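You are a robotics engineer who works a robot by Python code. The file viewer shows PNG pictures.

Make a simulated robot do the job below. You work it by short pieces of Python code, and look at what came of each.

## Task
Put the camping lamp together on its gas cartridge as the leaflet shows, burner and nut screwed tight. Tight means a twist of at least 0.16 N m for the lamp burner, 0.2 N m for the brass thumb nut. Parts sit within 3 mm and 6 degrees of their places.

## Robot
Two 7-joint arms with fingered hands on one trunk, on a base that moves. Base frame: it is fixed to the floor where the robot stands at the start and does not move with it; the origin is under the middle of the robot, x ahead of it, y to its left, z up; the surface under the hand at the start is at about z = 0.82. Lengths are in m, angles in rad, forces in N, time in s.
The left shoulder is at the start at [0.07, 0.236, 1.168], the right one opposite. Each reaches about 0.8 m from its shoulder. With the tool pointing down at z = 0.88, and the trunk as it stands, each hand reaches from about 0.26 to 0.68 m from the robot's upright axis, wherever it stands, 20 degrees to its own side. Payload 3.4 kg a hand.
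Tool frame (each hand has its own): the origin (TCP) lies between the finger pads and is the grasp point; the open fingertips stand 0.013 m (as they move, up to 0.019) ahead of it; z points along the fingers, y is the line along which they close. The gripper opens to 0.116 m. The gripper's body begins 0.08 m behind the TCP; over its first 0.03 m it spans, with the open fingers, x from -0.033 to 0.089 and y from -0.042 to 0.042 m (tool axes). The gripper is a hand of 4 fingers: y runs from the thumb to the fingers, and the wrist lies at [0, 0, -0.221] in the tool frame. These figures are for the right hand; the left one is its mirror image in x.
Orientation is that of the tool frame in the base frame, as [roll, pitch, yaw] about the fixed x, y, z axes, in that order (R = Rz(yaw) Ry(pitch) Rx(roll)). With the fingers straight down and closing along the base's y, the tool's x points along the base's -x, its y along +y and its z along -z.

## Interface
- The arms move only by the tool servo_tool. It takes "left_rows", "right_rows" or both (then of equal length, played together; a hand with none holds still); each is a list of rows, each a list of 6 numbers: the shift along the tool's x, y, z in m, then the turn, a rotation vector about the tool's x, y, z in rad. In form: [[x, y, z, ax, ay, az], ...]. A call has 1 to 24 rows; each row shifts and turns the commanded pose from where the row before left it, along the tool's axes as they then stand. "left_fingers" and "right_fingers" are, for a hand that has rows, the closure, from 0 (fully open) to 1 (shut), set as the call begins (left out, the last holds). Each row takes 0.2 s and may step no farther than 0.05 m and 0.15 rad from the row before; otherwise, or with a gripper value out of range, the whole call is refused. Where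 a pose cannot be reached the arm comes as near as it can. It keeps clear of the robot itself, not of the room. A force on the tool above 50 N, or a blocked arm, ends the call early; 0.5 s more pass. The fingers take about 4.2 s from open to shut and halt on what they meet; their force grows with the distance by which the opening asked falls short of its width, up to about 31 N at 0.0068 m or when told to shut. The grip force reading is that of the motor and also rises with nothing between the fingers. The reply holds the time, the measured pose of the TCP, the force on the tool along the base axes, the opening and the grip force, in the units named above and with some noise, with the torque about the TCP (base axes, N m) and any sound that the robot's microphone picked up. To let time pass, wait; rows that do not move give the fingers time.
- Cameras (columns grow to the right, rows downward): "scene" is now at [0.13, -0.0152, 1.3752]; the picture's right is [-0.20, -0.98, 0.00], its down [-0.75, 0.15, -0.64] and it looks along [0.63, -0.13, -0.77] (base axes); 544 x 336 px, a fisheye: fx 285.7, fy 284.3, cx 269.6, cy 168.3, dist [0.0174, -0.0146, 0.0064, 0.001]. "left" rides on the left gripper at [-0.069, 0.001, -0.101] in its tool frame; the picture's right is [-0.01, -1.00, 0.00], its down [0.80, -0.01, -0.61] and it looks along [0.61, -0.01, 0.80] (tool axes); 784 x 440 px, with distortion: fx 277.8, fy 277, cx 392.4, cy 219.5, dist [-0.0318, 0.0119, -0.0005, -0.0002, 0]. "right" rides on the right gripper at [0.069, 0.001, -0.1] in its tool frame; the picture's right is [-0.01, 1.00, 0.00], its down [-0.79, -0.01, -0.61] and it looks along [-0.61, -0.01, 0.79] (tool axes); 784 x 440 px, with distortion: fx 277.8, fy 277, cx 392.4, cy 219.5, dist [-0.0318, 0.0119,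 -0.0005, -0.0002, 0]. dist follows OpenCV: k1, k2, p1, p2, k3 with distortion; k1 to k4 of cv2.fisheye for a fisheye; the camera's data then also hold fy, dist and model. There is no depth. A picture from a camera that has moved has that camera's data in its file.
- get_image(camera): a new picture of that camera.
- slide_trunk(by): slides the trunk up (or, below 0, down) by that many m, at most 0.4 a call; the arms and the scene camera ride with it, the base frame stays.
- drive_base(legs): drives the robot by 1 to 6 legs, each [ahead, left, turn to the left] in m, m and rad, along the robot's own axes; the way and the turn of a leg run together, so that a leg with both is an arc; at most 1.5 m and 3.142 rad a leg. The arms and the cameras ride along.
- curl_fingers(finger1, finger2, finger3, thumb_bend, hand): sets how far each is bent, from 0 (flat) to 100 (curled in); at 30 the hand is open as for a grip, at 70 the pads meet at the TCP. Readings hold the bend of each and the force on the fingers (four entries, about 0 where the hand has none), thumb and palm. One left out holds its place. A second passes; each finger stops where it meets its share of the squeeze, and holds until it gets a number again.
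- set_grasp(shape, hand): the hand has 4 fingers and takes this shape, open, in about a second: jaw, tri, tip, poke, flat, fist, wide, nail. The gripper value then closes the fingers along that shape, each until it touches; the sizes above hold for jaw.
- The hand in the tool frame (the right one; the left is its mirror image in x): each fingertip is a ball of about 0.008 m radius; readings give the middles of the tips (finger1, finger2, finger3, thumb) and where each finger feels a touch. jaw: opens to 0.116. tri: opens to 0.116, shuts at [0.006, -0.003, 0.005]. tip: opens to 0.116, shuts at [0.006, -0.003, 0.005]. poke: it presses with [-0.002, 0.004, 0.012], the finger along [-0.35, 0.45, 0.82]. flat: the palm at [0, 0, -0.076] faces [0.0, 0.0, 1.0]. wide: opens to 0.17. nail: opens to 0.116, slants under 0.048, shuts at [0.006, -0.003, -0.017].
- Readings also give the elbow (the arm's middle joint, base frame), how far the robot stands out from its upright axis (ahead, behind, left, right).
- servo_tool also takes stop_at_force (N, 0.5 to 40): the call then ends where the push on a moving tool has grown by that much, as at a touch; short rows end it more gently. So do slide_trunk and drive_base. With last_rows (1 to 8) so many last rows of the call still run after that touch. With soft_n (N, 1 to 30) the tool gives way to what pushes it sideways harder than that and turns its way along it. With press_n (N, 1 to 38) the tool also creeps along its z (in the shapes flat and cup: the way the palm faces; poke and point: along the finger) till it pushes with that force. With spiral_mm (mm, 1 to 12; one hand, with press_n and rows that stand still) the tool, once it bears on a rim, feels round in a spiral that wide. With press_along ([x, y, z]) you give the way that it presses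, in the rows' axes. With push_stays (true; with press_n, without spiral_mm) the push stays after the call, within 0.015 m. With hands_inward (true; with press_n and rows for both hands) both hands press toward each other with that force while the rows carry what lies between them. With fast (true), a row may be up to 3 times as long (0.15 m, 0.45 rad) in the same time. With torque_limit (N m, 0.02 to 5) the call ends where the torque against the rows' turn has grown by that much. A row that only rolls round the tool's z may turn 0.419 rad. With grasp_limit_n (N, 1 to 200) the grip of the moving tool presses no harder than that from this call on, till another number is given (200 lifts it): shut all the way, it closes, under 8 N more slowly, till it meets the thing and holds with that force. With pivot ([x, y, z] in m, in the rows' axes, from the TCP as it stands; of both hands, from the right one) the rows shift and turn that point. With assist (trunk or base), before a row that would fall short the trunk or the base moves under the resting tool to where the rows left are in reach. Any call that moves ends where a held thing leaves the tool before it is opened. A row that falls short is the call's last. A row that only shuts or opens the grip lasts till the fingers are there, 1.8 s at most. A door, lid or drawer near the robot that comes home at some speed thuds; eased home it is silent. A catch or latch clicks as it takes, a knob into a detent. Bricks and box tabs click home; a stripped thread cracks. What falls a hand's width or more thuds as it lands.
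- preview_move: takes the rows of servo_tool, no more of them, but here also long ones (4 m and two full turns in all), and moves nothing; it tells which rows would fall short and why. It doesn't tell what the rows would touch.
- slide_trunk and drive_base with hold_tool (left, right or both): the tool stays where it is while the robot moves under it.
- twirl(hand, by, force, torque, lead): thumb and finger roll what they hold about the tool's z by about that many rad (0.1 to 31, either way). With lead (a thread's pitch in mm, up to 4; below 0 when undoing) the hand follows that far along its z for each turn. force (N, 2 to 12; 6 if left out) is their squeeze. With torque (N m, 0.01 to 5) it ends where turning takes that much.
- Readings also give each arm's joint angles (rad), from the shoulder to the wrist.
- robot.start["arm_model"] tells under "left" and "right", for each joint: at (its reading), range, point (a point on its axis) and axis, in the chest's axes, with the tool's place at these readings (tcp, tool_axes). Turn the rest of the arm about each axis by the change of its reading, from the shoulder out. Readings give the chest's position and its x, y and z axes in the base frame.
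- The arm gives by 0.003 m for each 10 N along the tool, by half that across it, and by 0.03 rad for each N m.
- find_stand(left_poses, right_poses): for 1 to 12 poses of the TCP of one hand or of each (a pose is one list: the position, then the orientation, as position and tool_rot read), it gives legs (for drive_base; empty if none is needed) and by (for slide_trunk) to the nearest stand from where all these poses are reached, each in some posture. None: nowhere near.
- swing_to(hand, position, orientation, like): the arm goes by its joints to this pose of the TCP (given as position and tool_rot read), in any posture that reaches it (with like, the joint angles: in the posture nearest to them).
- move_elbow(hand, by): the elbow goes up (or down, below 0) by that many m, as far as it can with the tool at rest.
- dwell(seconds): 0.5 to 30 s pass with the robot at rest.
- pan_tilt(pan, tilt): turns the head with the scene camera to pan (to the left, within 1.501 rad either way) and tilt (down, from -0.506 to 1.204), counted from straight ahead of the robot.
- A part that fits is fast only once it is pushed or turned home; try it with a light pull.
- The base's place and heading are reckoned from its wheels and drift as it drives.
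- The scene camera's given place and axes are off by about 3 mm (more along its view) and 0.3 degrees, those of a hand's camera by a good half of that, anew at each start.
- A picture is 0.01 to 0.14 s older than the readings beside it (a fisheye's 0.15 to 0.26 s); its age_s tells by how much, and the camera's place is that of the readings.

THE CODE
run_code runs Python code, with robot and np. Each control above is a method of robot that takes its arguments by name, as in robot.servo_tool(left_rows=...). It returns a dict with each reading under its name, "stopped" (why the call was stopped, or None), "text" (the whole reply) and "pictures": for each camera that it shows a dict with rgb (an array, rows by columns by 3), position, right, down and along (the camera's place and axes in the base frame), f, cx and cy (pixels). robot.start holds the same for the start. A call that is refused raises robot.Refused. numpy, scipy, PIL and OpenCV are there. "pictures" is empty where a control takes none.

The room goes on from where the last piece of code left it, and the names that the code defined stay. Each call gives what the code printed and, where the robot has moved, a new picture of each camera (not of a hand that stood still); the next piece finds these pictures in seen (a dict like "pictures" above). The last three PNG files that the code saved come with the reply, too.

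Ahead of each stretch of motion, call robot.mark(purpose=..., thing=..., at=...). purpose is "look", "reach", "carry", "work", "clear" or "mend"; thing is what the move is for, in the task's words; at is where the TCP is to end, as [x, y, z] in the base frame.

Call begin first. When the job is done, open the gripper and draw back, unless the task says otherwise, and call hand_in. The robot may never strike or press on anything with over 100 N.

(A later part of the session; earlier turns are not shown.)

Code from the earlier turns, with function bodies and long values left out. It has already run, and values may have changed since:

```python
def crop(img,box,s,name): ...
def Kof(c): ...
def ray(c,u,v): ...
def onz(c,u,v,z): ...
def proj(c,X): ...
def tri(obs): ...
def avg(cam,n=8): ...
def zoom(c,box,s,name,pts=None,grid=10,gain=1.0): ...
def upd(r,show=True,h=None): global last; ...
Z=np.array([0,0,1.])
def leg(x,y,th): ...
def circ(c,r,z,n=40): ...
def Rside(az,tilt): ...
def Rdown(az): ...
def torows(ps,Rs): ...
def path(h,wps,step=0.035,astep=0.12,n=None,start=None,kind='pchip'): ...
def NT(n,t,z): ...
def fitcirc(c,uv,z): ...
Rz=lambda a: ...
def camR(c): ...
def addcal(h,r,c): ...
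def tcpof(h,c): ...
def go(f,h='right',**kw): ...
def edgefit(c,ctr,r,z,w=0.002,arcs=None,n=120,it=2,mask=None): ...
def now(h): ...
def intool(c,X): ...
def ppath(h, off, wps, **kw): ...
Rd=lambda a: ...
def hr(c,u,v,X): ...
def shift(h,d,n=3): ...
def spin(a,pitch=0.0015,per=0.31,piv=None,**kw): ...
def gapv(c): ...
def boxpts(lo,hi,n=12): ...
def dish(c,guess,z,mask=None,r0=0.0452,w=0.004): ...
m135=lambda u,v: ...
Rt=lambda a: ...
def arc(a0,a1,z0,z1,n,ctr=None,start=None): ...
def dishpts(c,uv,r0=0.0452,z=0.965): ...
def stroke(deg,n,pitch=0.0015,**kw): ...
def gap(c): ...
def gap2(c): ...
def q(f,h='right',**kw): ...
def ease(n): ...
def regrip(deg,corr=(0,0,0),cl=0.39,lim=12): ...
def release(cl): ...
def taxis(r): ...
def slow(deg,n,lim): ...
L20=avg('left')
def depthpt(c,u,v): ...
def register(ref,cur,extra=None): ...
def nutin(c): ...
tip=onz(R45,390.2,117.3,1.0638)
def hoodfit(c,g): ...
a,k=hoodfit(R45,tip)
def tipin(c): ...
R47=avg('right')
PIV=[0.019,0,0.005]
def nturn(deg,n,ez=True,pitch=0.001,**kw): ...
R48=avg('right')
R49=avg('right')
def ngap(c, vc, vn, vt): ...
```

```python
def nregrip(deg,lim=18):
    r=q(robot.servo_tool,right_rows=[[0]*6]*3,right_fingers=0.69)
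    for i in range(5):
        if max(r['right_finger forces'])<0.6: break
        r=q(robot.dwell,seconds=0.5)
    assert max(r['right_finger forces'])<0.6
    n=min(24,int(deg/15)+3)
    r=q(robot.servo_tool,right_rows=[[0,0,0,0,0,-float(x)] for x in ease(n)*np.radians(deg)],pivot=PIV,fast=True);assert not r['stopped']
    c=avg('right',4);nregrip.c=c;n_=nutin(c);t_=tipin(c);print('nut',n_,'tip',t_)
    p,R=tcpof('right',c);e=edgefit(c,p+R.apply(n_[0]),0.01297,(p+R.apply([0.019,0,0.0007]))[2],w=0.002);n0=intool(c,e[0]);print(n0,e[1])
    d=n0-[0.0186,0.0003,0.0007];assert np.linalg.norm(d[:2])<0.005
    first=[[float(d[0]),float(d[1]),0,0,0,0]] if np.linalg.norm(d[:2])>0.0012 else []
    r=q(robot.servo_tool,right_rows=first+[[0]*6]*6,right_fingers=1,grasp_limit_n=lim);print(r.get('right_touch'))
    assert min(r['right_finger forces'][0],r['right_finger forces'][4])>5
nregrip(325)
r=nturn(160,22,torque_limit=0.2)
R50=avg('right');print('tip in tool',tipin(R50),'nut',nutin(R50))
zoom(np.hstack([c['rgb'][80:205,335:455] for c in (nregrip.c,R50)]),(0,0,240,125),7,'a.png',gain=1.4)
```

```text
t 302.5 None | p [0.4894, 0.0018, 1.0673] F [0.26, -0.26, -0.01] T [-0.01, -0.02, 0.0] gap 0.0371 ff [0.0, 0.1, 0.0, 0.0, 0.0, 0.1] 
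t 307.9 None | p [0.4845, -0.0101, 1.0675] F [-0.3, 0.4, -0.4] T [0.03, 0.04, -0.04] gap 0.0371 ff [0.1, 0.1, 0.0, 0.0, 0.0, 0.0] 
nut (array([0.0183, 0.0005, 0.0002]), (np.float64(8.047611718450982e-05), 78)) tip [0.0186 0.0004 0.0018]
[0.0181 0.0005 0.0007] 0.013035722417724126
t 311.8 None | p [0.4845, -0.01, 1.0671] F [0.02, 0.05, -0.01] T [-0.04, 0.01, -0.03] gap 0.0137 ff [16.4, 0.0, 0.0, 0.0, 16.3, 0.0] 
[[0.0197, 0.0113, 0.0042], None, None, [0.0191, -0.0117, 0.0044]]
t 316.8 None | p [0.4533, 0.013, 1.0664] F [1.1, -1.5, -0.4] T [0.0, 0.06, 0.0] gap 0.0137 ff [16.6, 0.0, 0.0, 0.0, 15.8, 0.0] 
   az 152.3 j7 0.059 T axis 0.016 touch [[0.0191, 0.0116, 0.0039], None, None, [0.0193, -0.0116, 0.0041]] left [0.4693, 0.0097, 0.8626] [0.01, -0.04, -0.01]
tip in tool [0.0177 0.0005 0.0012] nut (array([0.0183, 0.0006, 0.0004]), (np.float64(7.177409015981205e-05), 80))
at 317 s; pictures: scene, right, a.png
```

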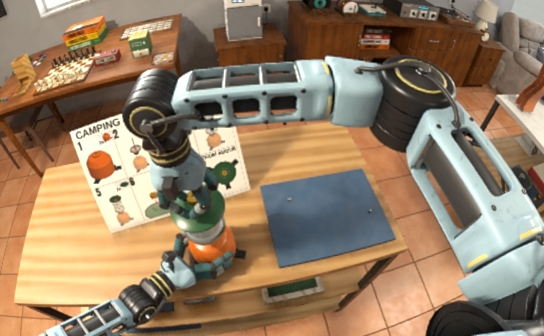

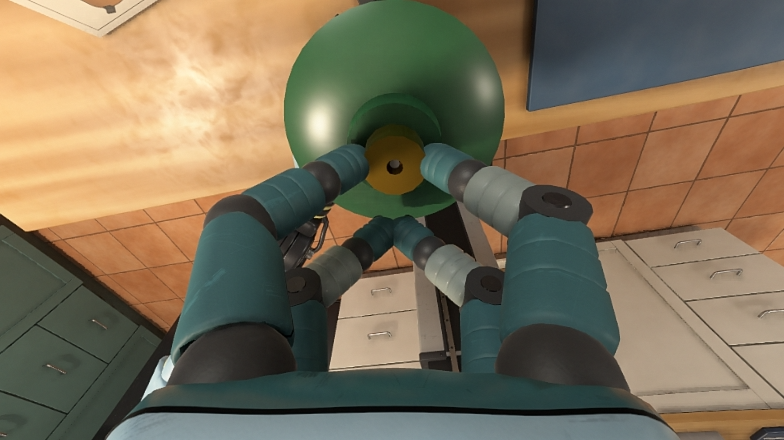

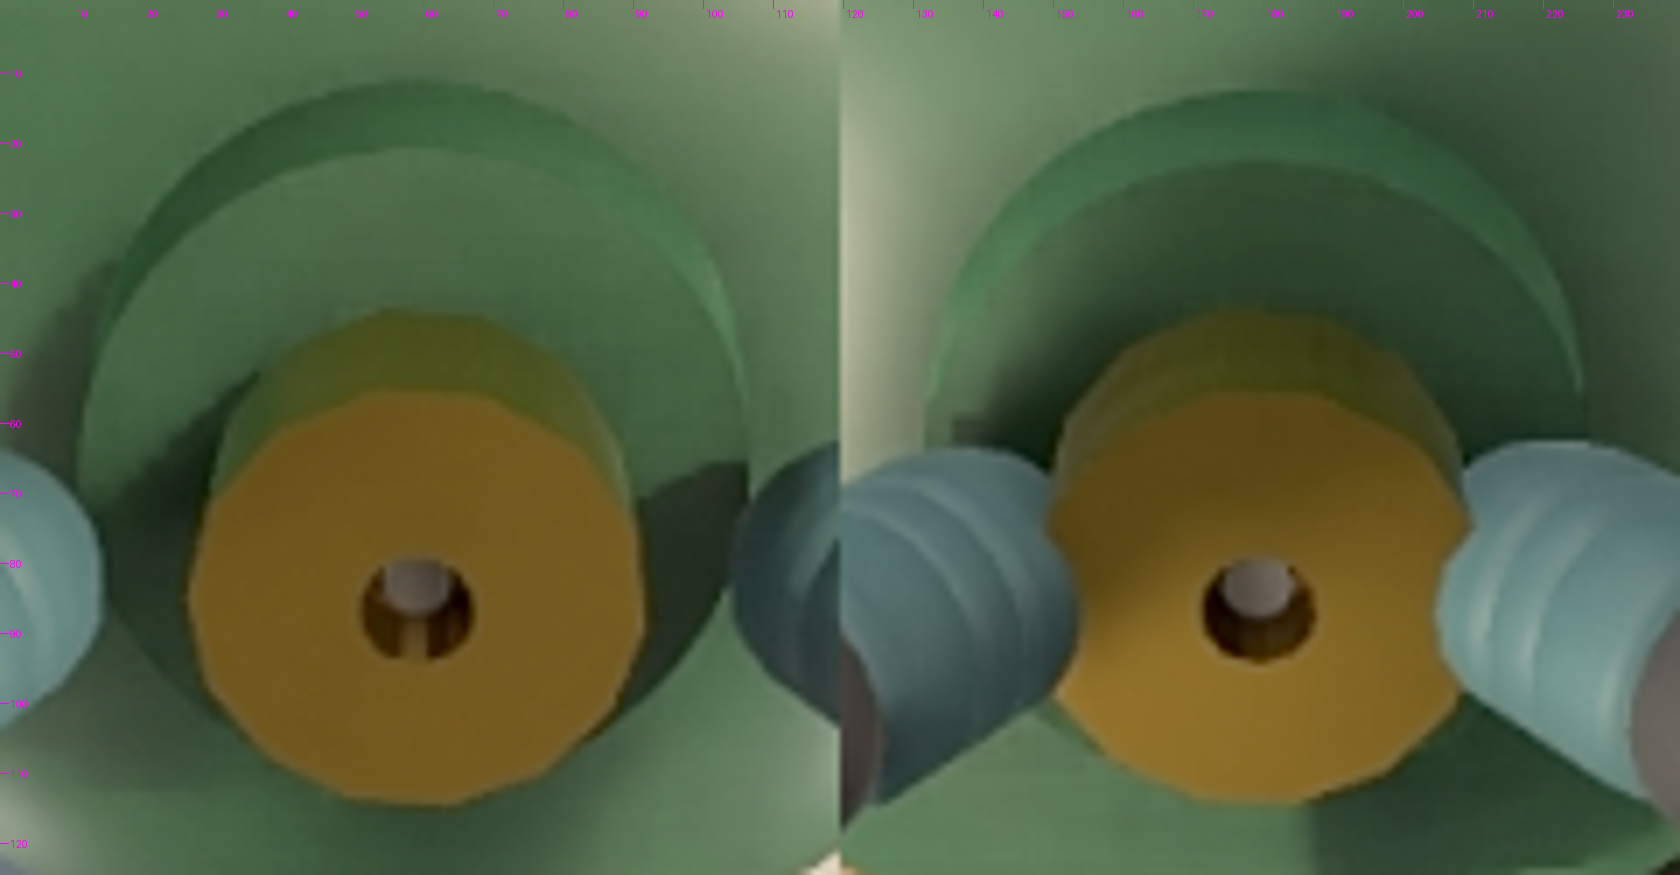

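```python
tot=485
r=nturn(165,24,torque_limit=0.18);tot+=165
R51=avg('right')
if not r['stopped'] and taxis(r)<0.1:
    nregrip(325)
    r=nturn(160,24,torque_limit=0.18);tot+=160
R52=avg('right');print(tot,'tip in tool',tipin(R52),'nut',nutin(R52))
zoom(np.hstack([c['rgb'][80:205,335:455] for c in (R51,R52)]),(0,0,240,125),7,'a.png',gain=1.4)
```

```text
t 323.2 None | p [0.4887, -0.0007, 1.0656] F [0.8, -0.5, -1.4] T [-0.01, -0.07, 0.03] gap 0.0137 ff [16.3, 0.0, 0.0, 0.0, 16.0, 0.1] 
   az 347.2 j7 2.81 T axis 0.024 touch [[0.0188, 0.0115, 0.0044], None, None, [0.0191, -0.0125, 0.0038]] left [0.4695, 0.0096, 0.8624] [0.03, 0.07, -0.03]
t 326.1 None | p [0.49, -0.0007, 1.0669] F [-0.06, 0.03, -0.99] T [-0.01, -0.01, 0.01] gap 0.0349 ff [0.0, 0.0, 0.0, 0.0, 0.0, 0.0] 
t 331.6 None | p [0.4838, -0.009, 1.0677] F [0.1, -0.5, -0.8] T [0.04, -0.01, -0.01] gap 0.0349 ff [0.0, 0.0, 0.1, 0.1, 0.0, 0.0] 
nut (array([0.0175, 0.0011, 0.0024]), (np.float64(6.723519983257119e-05), 78)) tip [0.0179 0.0011 0.003 ]
[0.0184 0.0011 0.0007] 0.012768084298144225
t 335.0 None | p [0.484, -0.0093, 1.0674] F [-0.5, -0.53, 0.05] T [-0.04, -0.09, 0.0] gap 0.0131 ff [15.6, 0.0, 0.0, 0.0, 16.7, 0.0] 
[[0.0186, 0.0125, 0.0037], None, None, [0.0183, -0.0109, 0.0037]]
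t 340.7 None | p [0.4547, 0.0124, 1.0664] F [2.4, 0.0, -0.3] T [0.01, -0.04, 0.04] gap 0.0132 ff [15.7, 0.0, 0.1, 0.1, 17.3, 0.1] 
   az 152.0 j7 0.066 T axis 0.017 touch [[0.0189, 0.013, 0.004], None, None, [0.0179, -0.0099, 0.0042]] left [0.4691, 0.0095, 0.8627] [0.02, -0.16, -0.02]
810 tip in tool [0.017  0.0012 0.0014] nut (array([0.0175, 0.0014, 0.0017]), (np.float64(8.348023455647963e-05), 80))
at 341 s; pictures: scene, a.png
```

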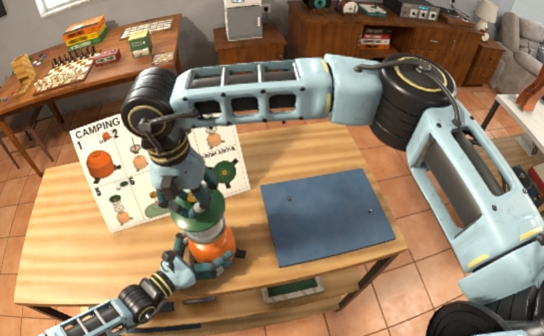

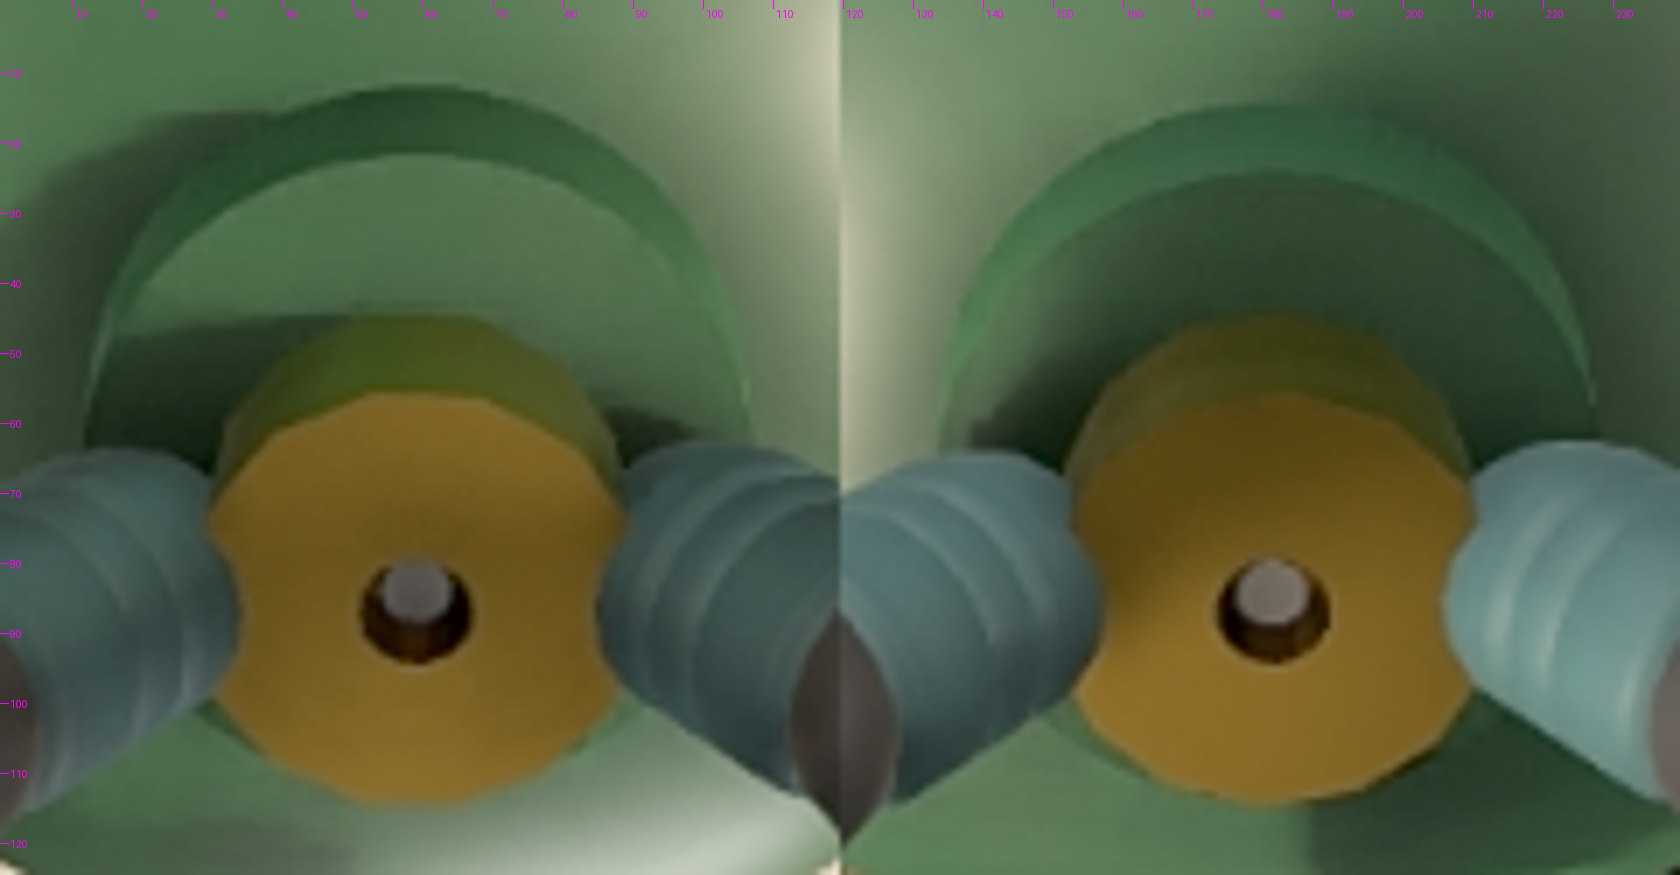

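```python
for deg in (83,82):
    r=nturn(deg,18,ez=False,torque_limit=0.18);tot+=deg
    if r['stopped'] or taxis(r)>0.1: break
R53=avg('right');print(tot,'tip in tool',tipin(R53),'nut',nutin(R53))
zoom(np.hstack([c['rgb'][80:205,335:455] for c in (R52,R53)]),(0,0,240,125),7,'a.png',gain=1.4)
```

```text
t 344.9 None | p [0.478, 0.0229, 1.0675] F [0.6, -3.7, 0.5] T [-0.01, -0.03, 0.09] gap 0.013 ff [15.2, 0.0, 0.1, 0.0, 17.7, 0.1] 
   az 69.3 j7 1.433 T axis 0.052 touch [[0.019, 0.0131, 0.0036], None, None, [0.0174, -0.0111, 0.0041]] left [0.4701, 0.0117, 0.862] [-0.08, 0.04, 0.01]
t 349.2 None | p [0.4892, 0.0006, 1.0654] F [-0.8, -1.9, -0.5] T [-0.05, -0.04, 0.07] gap 0.0131 ff [15.4, 0.0, 0.0, 0.0, 17.6, 0.0] 
   az 347.2 j7 2.806 T axis 0.033 touch [[0.0194, 0.0134, 0.0044], None, None, [0.0185, -0.0117, 0.0038]] left [0.4704, 0.0117, 0.8616] [-0.04, 0.13, -0.02]
975 tip in tool [ 0.0186 -0.0018 -0.0078] nut (array([0.0176, 0.0007, 0.0017]), (np.float64(0.00010471448598999011), 77))
at 349 s; pictures: scene, right, a.png
```

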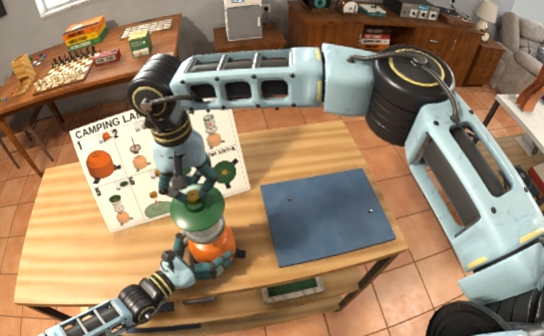

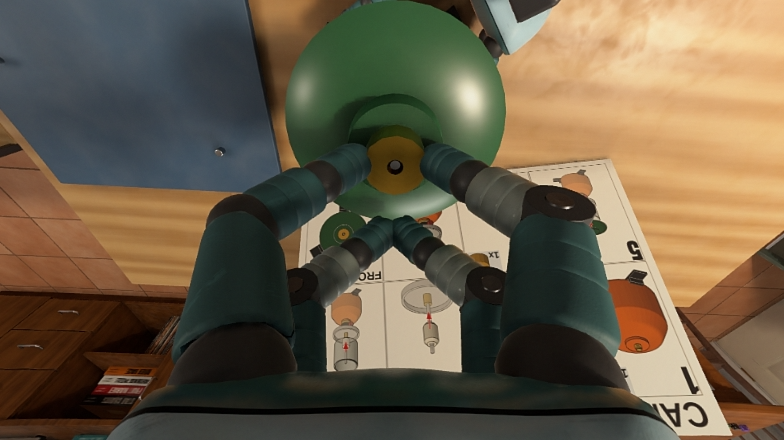

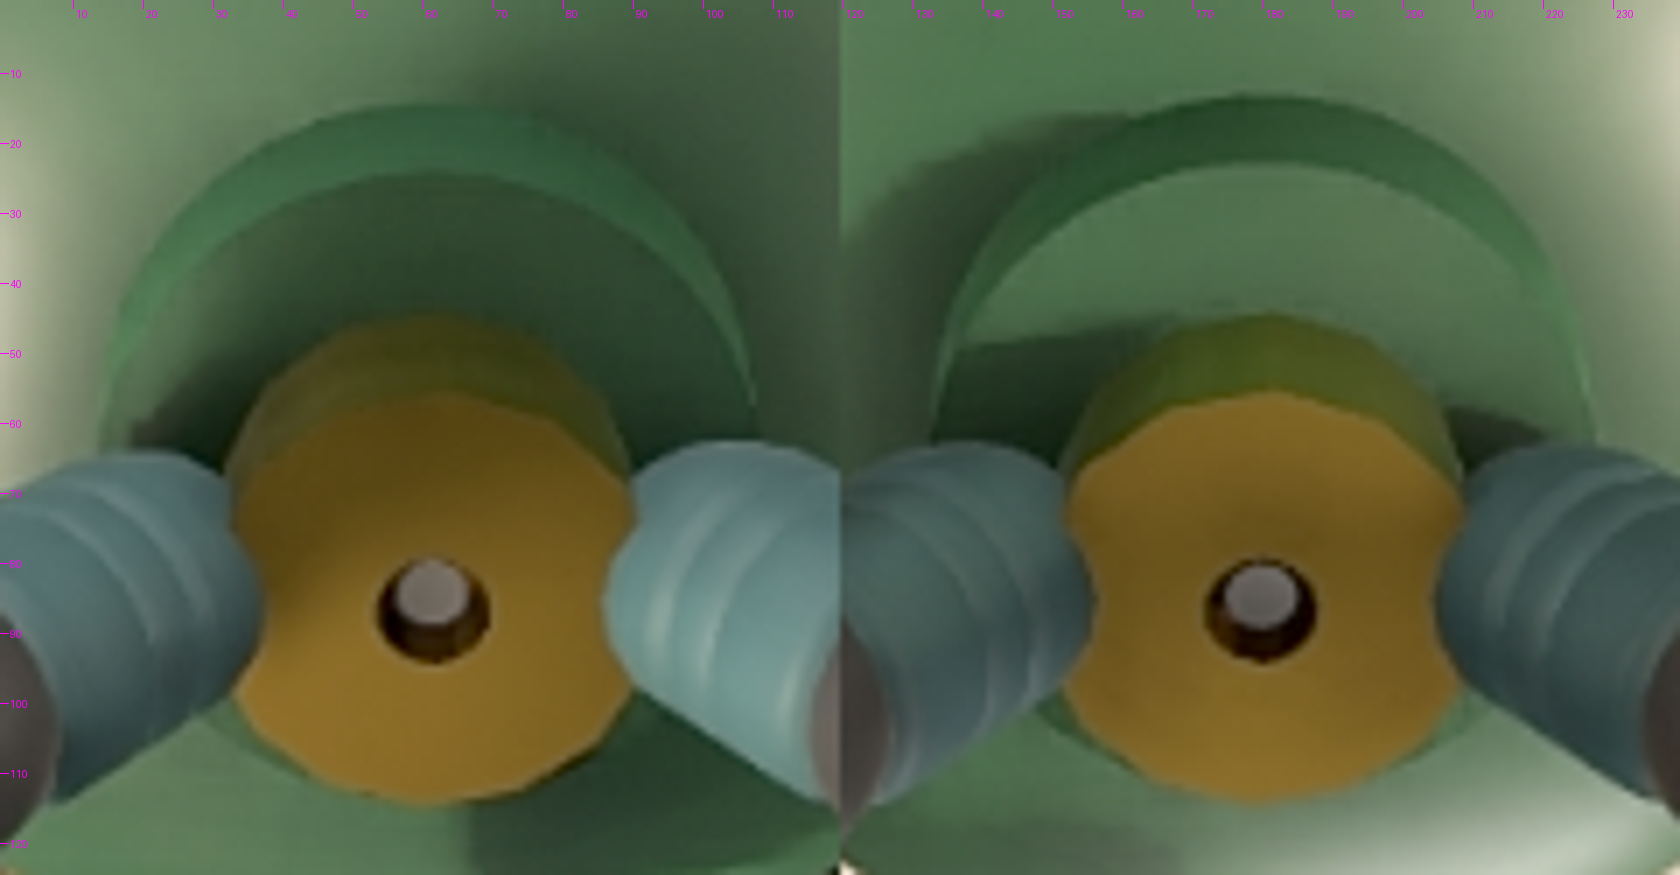

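```python
r=q(robot.servo_tool,right_rows=[[0]*6]*3,right_fingers=0.69);assert max(r['right_finger forces'])<0.6
r=q(robot.servo_tool,right_rows=[[0,0,0,0,0,-float(x)] for x in ease(18)*np.radians(225)],pivot=PIV,fast=True)
c=avg('right',4);n_=nutin(c);print(n_);d=n_[0]-[0.0186,0.0004,0.0009];d[2]=np.clip(d[2],0,0.0015);assert np.linalg.norm(d)<0.005
r=q(robot.servo_tool,right_rows=[[float(x) for x in d]+[0,0,0]]+[[0]*6]*7,right_fingers=1,grasp_limit_n=26);print(r.get('right_touch'))
R54=avg('right');n_=nutin(R54);print(n_)
p,R=tcpof('right',R54);ax=(p+R.apply([0.019,0,0]))*[1,1,0];print(ax)
zoom(np.hstack([c['rgb'][80:205,335:455] for c in (c,R54)]),(0,0,240,125),7,'a.png',gain=1.4)
assert min(r['right_finger forces'][0],r['right_finger forces'][4])>8
for deg,n in ((65,16),(50,20),(50,20),(55,20)):
    r=nturn(deg,n,ez=False,pitch=0.0005,torque_limit=0.2)
    if r['stopped'] or taxis(r)>0.12: break
R55=avg('right');print(nutin(R55))
zoom(np.hstack([c['rgb'][80:205,335:455] for c in (R54,R55)]),(0,0,240,125),7,'b.png',gain=1.4)
```

```text
t 351.4 None | p [0.4899, 0.0005, 1.0676] F [-0.16, -0.44, -0.09] T [-0.01, 0.06, -0.01] gap 0.0365 ff [0.0, 0.0, 0.0, 0.1, 0.0, 0.0] 
t 355.7 None | p [0.4542, -0.0053, 1.0666] F [-0.2, 0.6, 1.0] T [0.04, 0.01, 0.0] gap 0.0365 ff [0.0, 0.1, 0.0, 0.0, 0.0, 0.1] 
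(array([0.0194, 0.0015, 0.0023]), (np.float64(9.912169709207046e-05), 74))
t 357.9 None | p [0.4556, -0.0064, 1.0654] F [-0.26, 0.24, -0.02] T [-0.08, 0.02, 0.0] gap 0.0139 ff [24.2, 0.1, 0.0, 0.1, 25.1, 0.0] 
[[0.019, 0.0126, 0.0042], None, None, [0.0178, -0.0114, 0.004]]
(array([0.0184, 0.0005, 0.001 ]), (np.float64(7.846045380016653e-05), 79))
[0.4729 0.0035 0.    ]
t 361.8 None | p [0.4557, 0.0134, 1.0648] F [1.2, 0.0, -0.3] T [-0.01, 0.07, 0.03] gap 0.0139 ff [24.3, 0.0, 0.0, 0.1, 24.6, 0.1] 
   az 147.1 j7 0.141 T axis 0.018 touch [[0.0198, 0.0122, 0.0041], None, None, [0.0186, -0.012, 0.0046]] left [0.4704, 0.0116, 0.8615] [0.0, 0.1, -0.02]
t 366.4 None | p [0.4695, 0.0226, 1.0639] F [1.1, -1.5, 0.3] T [0.02, 0.01, 0.04] gap 0.014 ff [24.2, 0.0, 0.0, 0.1, 25.1, 0.0] 
   az 97.6 j7 0.972 T axis 0.024 touch [[0.0185, 0.0117, 0.004], None, None, [0.0183, -0.0119, 0.0042]] left [0.4704, 0.0116, 0.8616] [0.03, 0.04, -0.01]
t 371.1 None | p [0.4853, 0.0178, 1.0641] F [-0.8, -0.5, 0.2] T [0.02, 0.03, 0.09] gap 0.014 ff [24.3, 0.1, 0.0, 0.0, 24.2, 0.0] 
   az 47.1 j7 1.792 T axis 0.095 touch [[0.019, 0.0121, 0.0041], None, None, [0.0174, -0.0121, 0.0044]] left [0.4705, 0.0115, 0.8616] [-0.04, 0.09, -0.05]
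t 376.4 stopped in row 18 (right hand): the torque grew by the amount asked; the commanded pose is now the measured one | p [0.4911, 0.0048, 1.0646] F [-0.9, -0.8, 0.0] T [0.03, -0.06, 0.24] gap 0.014 ff [24.6, 0.1, 0.1, 0.0, 25.3, 0.0] 
   az 1.9 j7 2.557 T axis 0.227 touch [[0.018, 0.0114, 0.0038], None, None, [0.0196, -0.0135, 0.004]] left [0.4701, 0.0114, 0.8616] [-0.02, -0.01, -0.13]
(array([ 0.0185, -0.0002,  0.0011]), (np.float64(7.275872731666699e-05), 82))
at 376 s; pictures: scene, right, a.png, b.png
```

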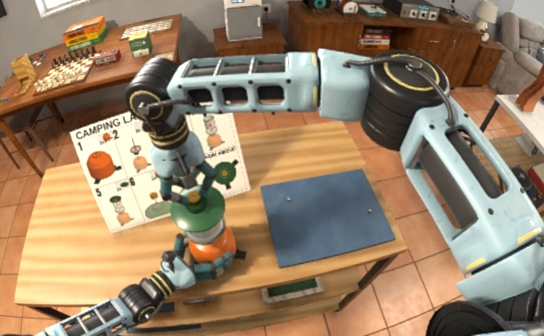

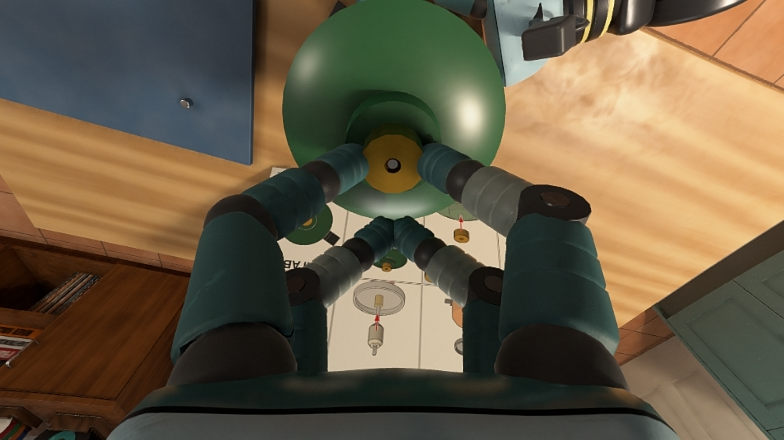

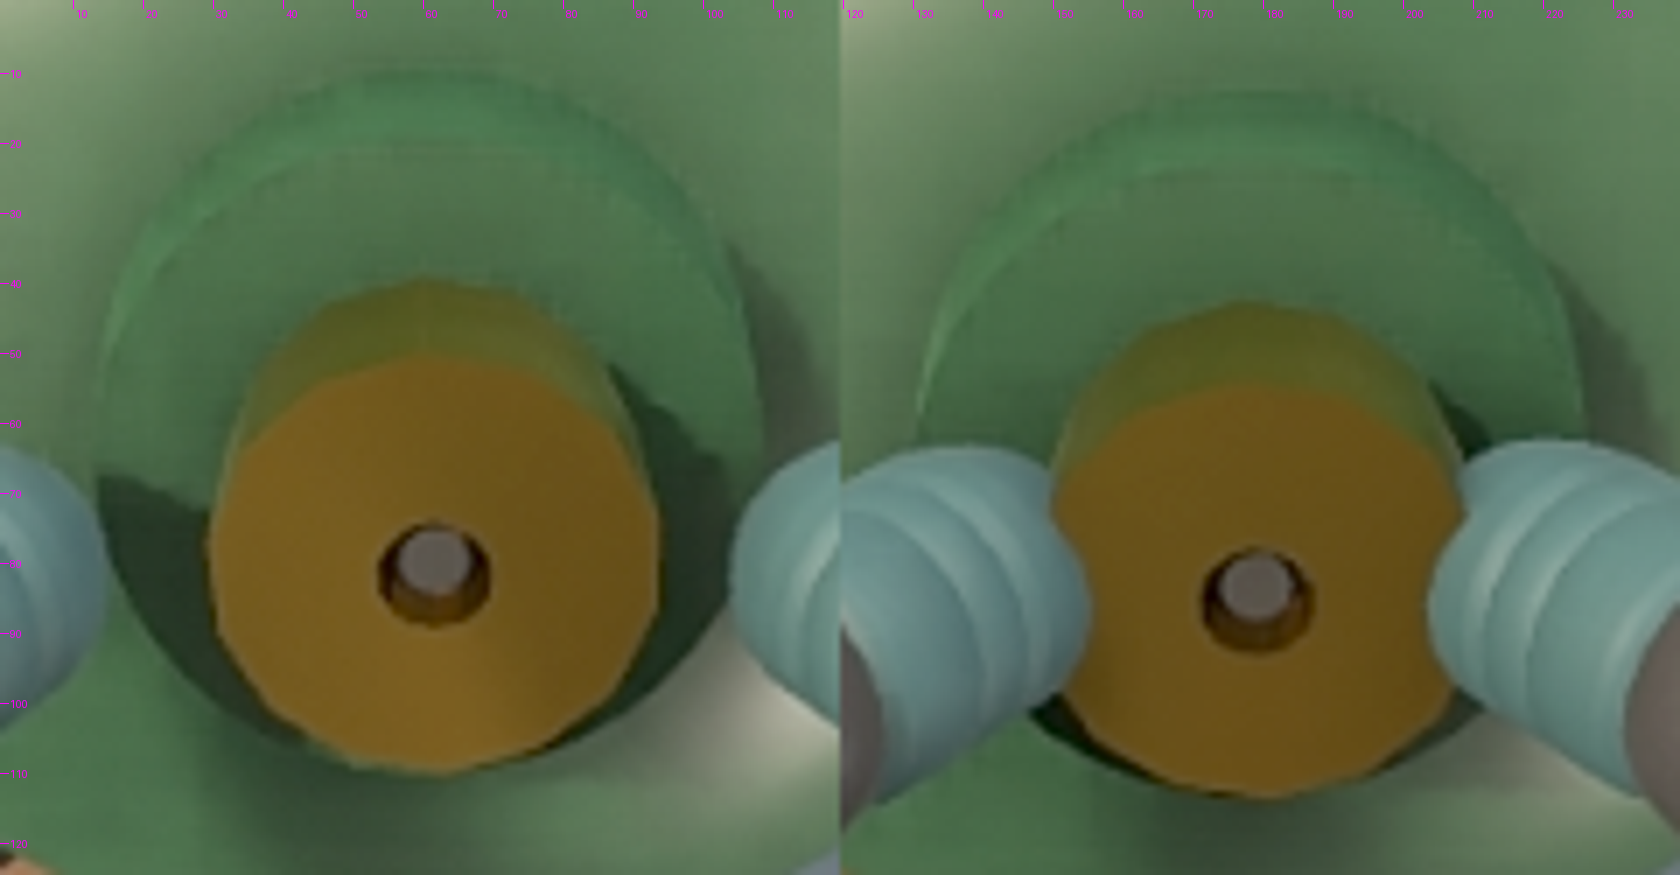

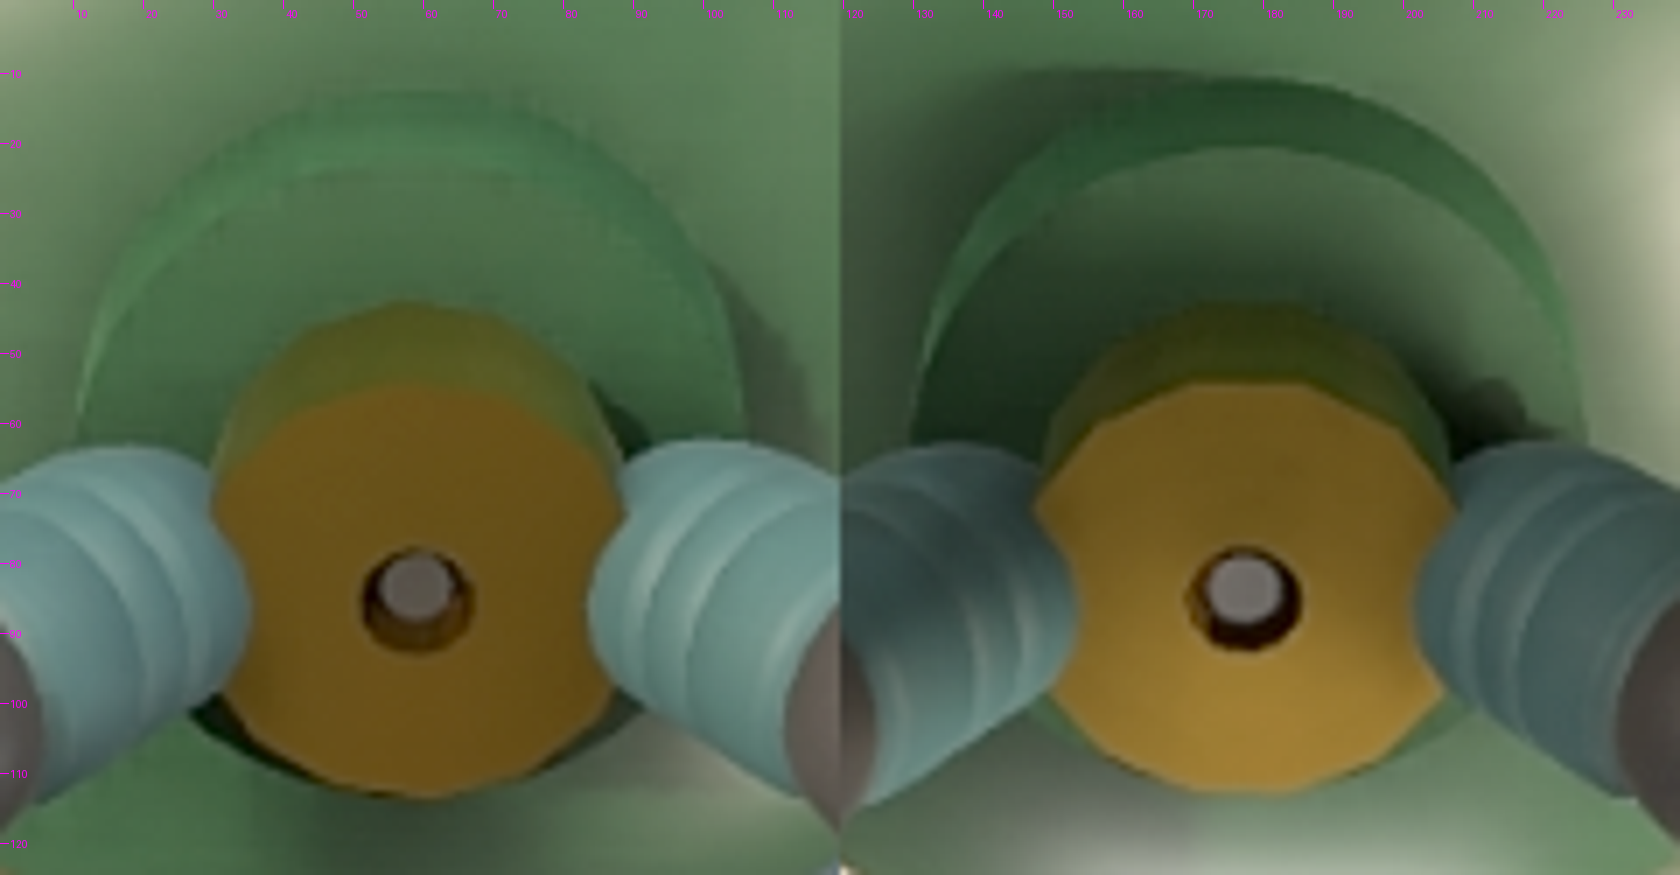

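```python
for i in range(5):
    r=nturn(2,3,ez=False,pitch=0,torque_limit=0.2)
    if taxis(r)>0.26 or r['stopped']: break
T=[taxis(q(robot.dwell,seconds=0.5)) for i in range(2)];print(T)
print([l for l in r['text'].split('\n') if 'sound' in l.lower() or 'heard' in l.lower()])
R56=avg('right');L56=avg('left');print(gap(L56))
zoom(np.hstack([c['rgb'][80:205,335:455] for c in (R55,R56)]),(0,0,240,125),7,'a.png',gain=1.4)
zoom(np.hstack([c['rgb'][0:130,300:500] for c in (L20,L56)]),(0,0,400,130),4,'b.png')
```

```text
t 377.6 None | p [0.4902, 0.0021, 1.0662] F [0.3, 0.1, -0.1] T [0.01, -0.04, 0.24] gap 0.014 ff [25.6, 0.1, 0.1, 0.1, 25.1, 0.0] 
   az 359.9 j7 2.59 T axis 0.242 touch [[0.0183, 0.0118, 0.0042], None, None, [0.0184, -0.0126, 0.0042]] left [0.4701, 0.0114, 0.8616] [-0.01, -0.02, -0.13]
t 378.9 None | p [0.4902, 0.0033, 1.0653] F [1.0, 0.3, -0.1] T [-0.02, -0.04, 0.26] gap 0.014 ff [25.7, 0.0, 0.0, 0.0, 25.6, 0.0] 
   az 358.1 j7 2.621 T axis 0.265 touch [[0.0188, 0.0116, 0.0038], None, None, [0.0188, -0.0133, 0.0043]] left [0.4701, 0.0113, 0.8616] [0.0, -0.01, -0.18]
t 379.4 None | p [0.4902, 0.0032, 1.0653] F [1.26, 0.54, -0.11] T [-0.01, -0.03, 0.29] gap 0.014 ff [25.8, 0.0, 0.0, 0.0, 25.5, 0.0] 
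t 379.9 None | p [0.4902, 0.0032, 1.0654] F [1.54, 0.66, 0.2] T [-0.02, -0.02, 0.28] gap 0.014 ff [25.9, 0.0, 0.0, 0.0, 25.6, 0.0] 
[np.float64(0.3), np.float64(0.292)]
[]
(np.float64(65.17), np.float64(116.87))
at 380 s; pictures: scene, right, a.png, b.png
```

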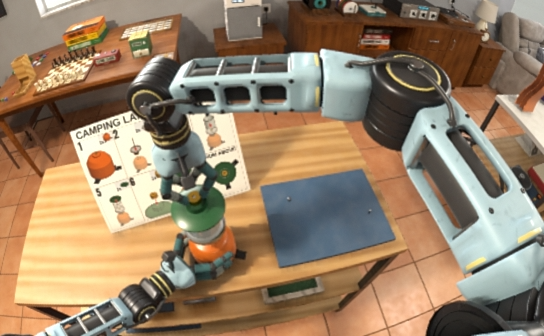

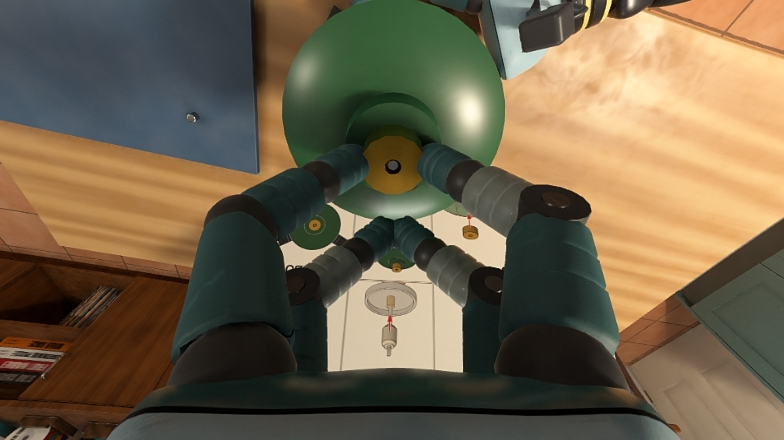

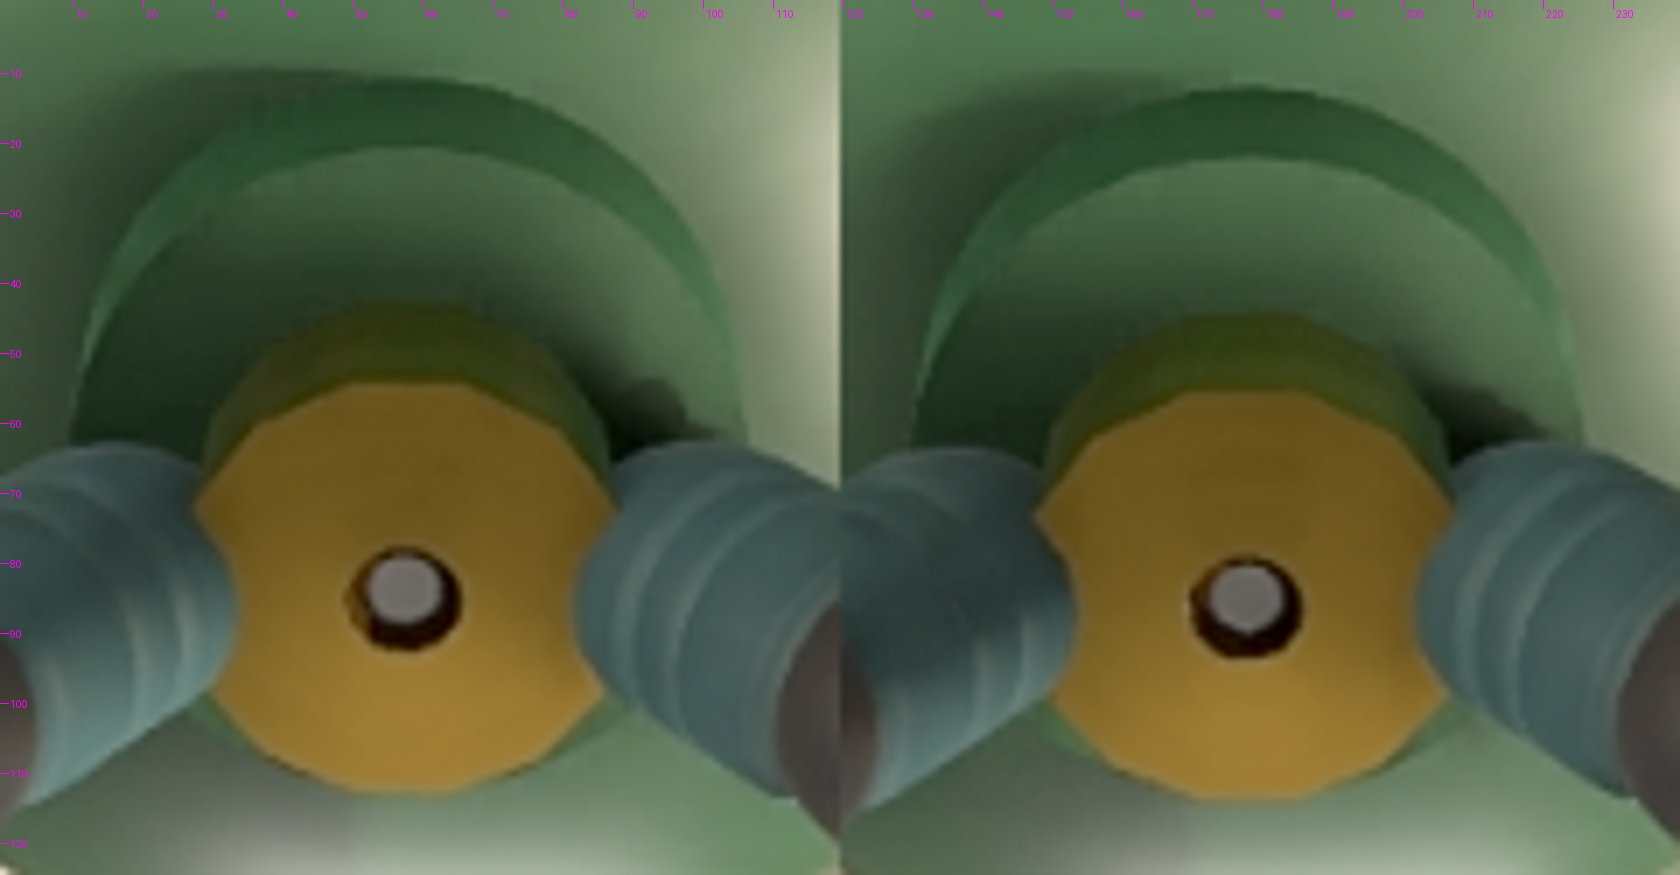

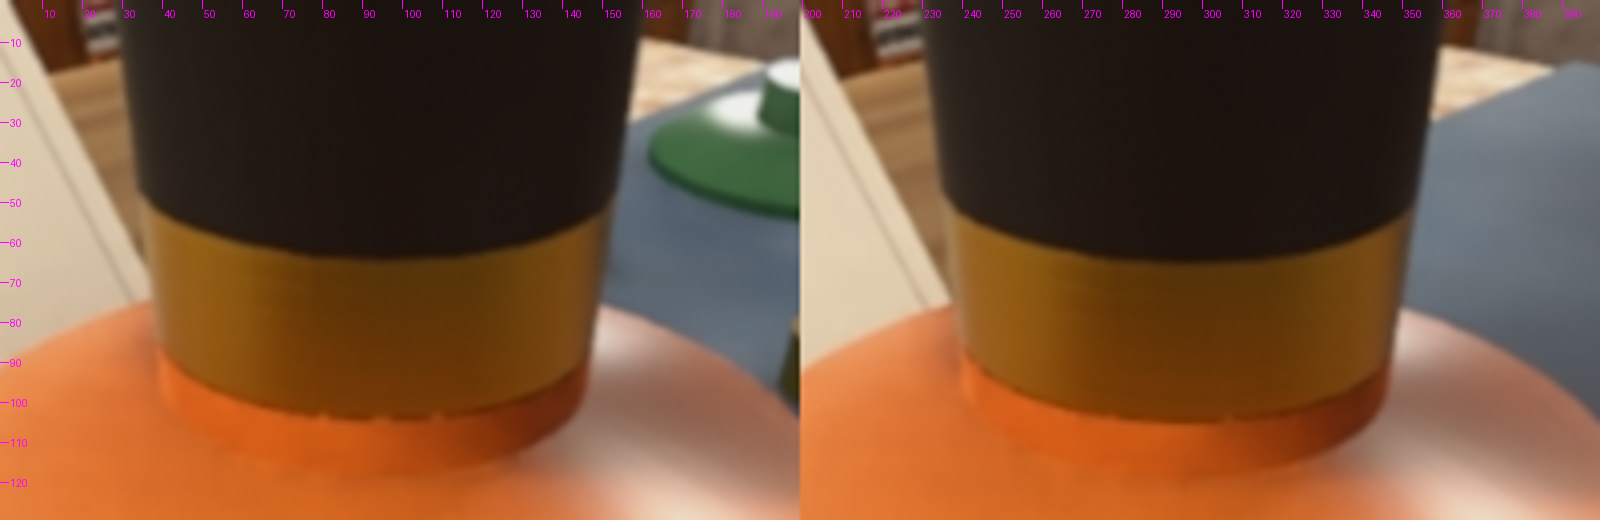

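```python
robot.mark(purpose='clear',thing='camping lamp',at=[0.46,-0.20,1.13])
r=q(robot.servo_tool,right_rows=[[0]*6]*3,right_fingers=0.6);assert max(r['right_finger forces'])<0.6
R57=avg('right')
r=q(robot.servo_tool,'left',left_rows=[[0]*6]*4,left_fingers=0.12)
for i in range(5):
    if max(r['left_finger forces'])<0.6: break
    r=q(robot.dwell,'left',seconds=0.5)
assert max(r['left_finger forces'])<0.6 and r['left_finger_gap']>0.13
print(r['left_fingertips'])
p,R=now('right');pl,Rl=now('left');bk=-Rl.apply([0,0,1])
rr=path('right',[(p+0.05*Z,R),([0.46,-0.20,1.13],Rd(10))],n=14)
lr=path('left',[(pl+0.09*bk+0.005*Z,Rl),([0.44,0.21,1.06],Rz(-12)*Rl)],n=14)
print(len(rr),len(lr),path.pts);t=robot.preview_move(left_rows=lr,right_rows=rr)['text'];print(t)
assert t.startswith('every')
r=q(robot.servo_tool,'left',left_rows=lr,right_rows=rr,right_fingers=0)
S60=avg('scene');L60=avg('left');R60=avg('right')
zoom(S60,(150,160,260,290),8,'a.png');zoom(L60,(250,0,520,300),4,'b.png',grid=20);zoom(R60,(480,0,784,260),4,'c.png',grid=20)
```

```text
t 381.9 None | p [0.4899, 0.0032, 1.0657] F [0.23, -0.04, -0.06] T [0.01, 0.01, 0.01] gap 0.0473 ff [0.0, 0.0, 0.0, 0.0, 0.1, 0.0] 
t 384.4 None | p [0.469, 0.01, 0.8617] F [-0.06, 0.04, -0.05] T [0.02, -0.01, 0.05] gap 0.1501 ff [0.1, 0.0, 0.0, 0.0, 0.0, 0.1] 
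[[-0.0189, 0.0823, -0.0057], [0.0193, 0.0827, -0.0046], [0.0193, -0.0828, -0.0062], [-0.0196, -0.083, -0.0063]]
14 14 [[0.4685 0.0105 0.8612]
 [0.4634 0.0201 0.8623]
 [0.453  0.039  0.8656]
 [0.4415 0.0614 0.8719]
 [0.4344 0.0817 0.8797]
 [0.4333 0.0995 0.8888]
 [0.4333 0.1163 0.9005]
 [0.4334 0.1326 0.915 ]
 [0.4337 0.148  0.9322]
 [0.4342 0.1626 0.952 ]
 [0.435  0.176  0.9741]
 [0.4361 0.1883 0.9986]
 [0.4376 0.1991 1.0253]
 [0.4391 0.2066 1.0481]
 [0.44   0.21   1.06  ]]
every row is in reach
left fingertips at the last pose, as now bent (base frame): [[0.521, 0.227, 1.081], [0.52, 0.234, 1.043], [0.357, 0.201, 1.043], [0.359, 0.194, 1.081]]
right fingertips at the last pose, as now bent (base frame): [[0.435, -0.171, 1.126], [0.473, -0.165, 1.125], [0.483, -0.226, 1.126], [0.447, -0.233, 1.127]]
t 387.7 None | p [0.4407, 0.2089, 1.0609] F [0.5, 0.8, 0.2] T [0.01, 0.02, 0.0] gap 0.1501 ff [0.1, 0.0, 0.0, 0.1, 0.1, 0.0]
at 388 s; pictures: scene, right, left, a.png, b.png, c.png
```

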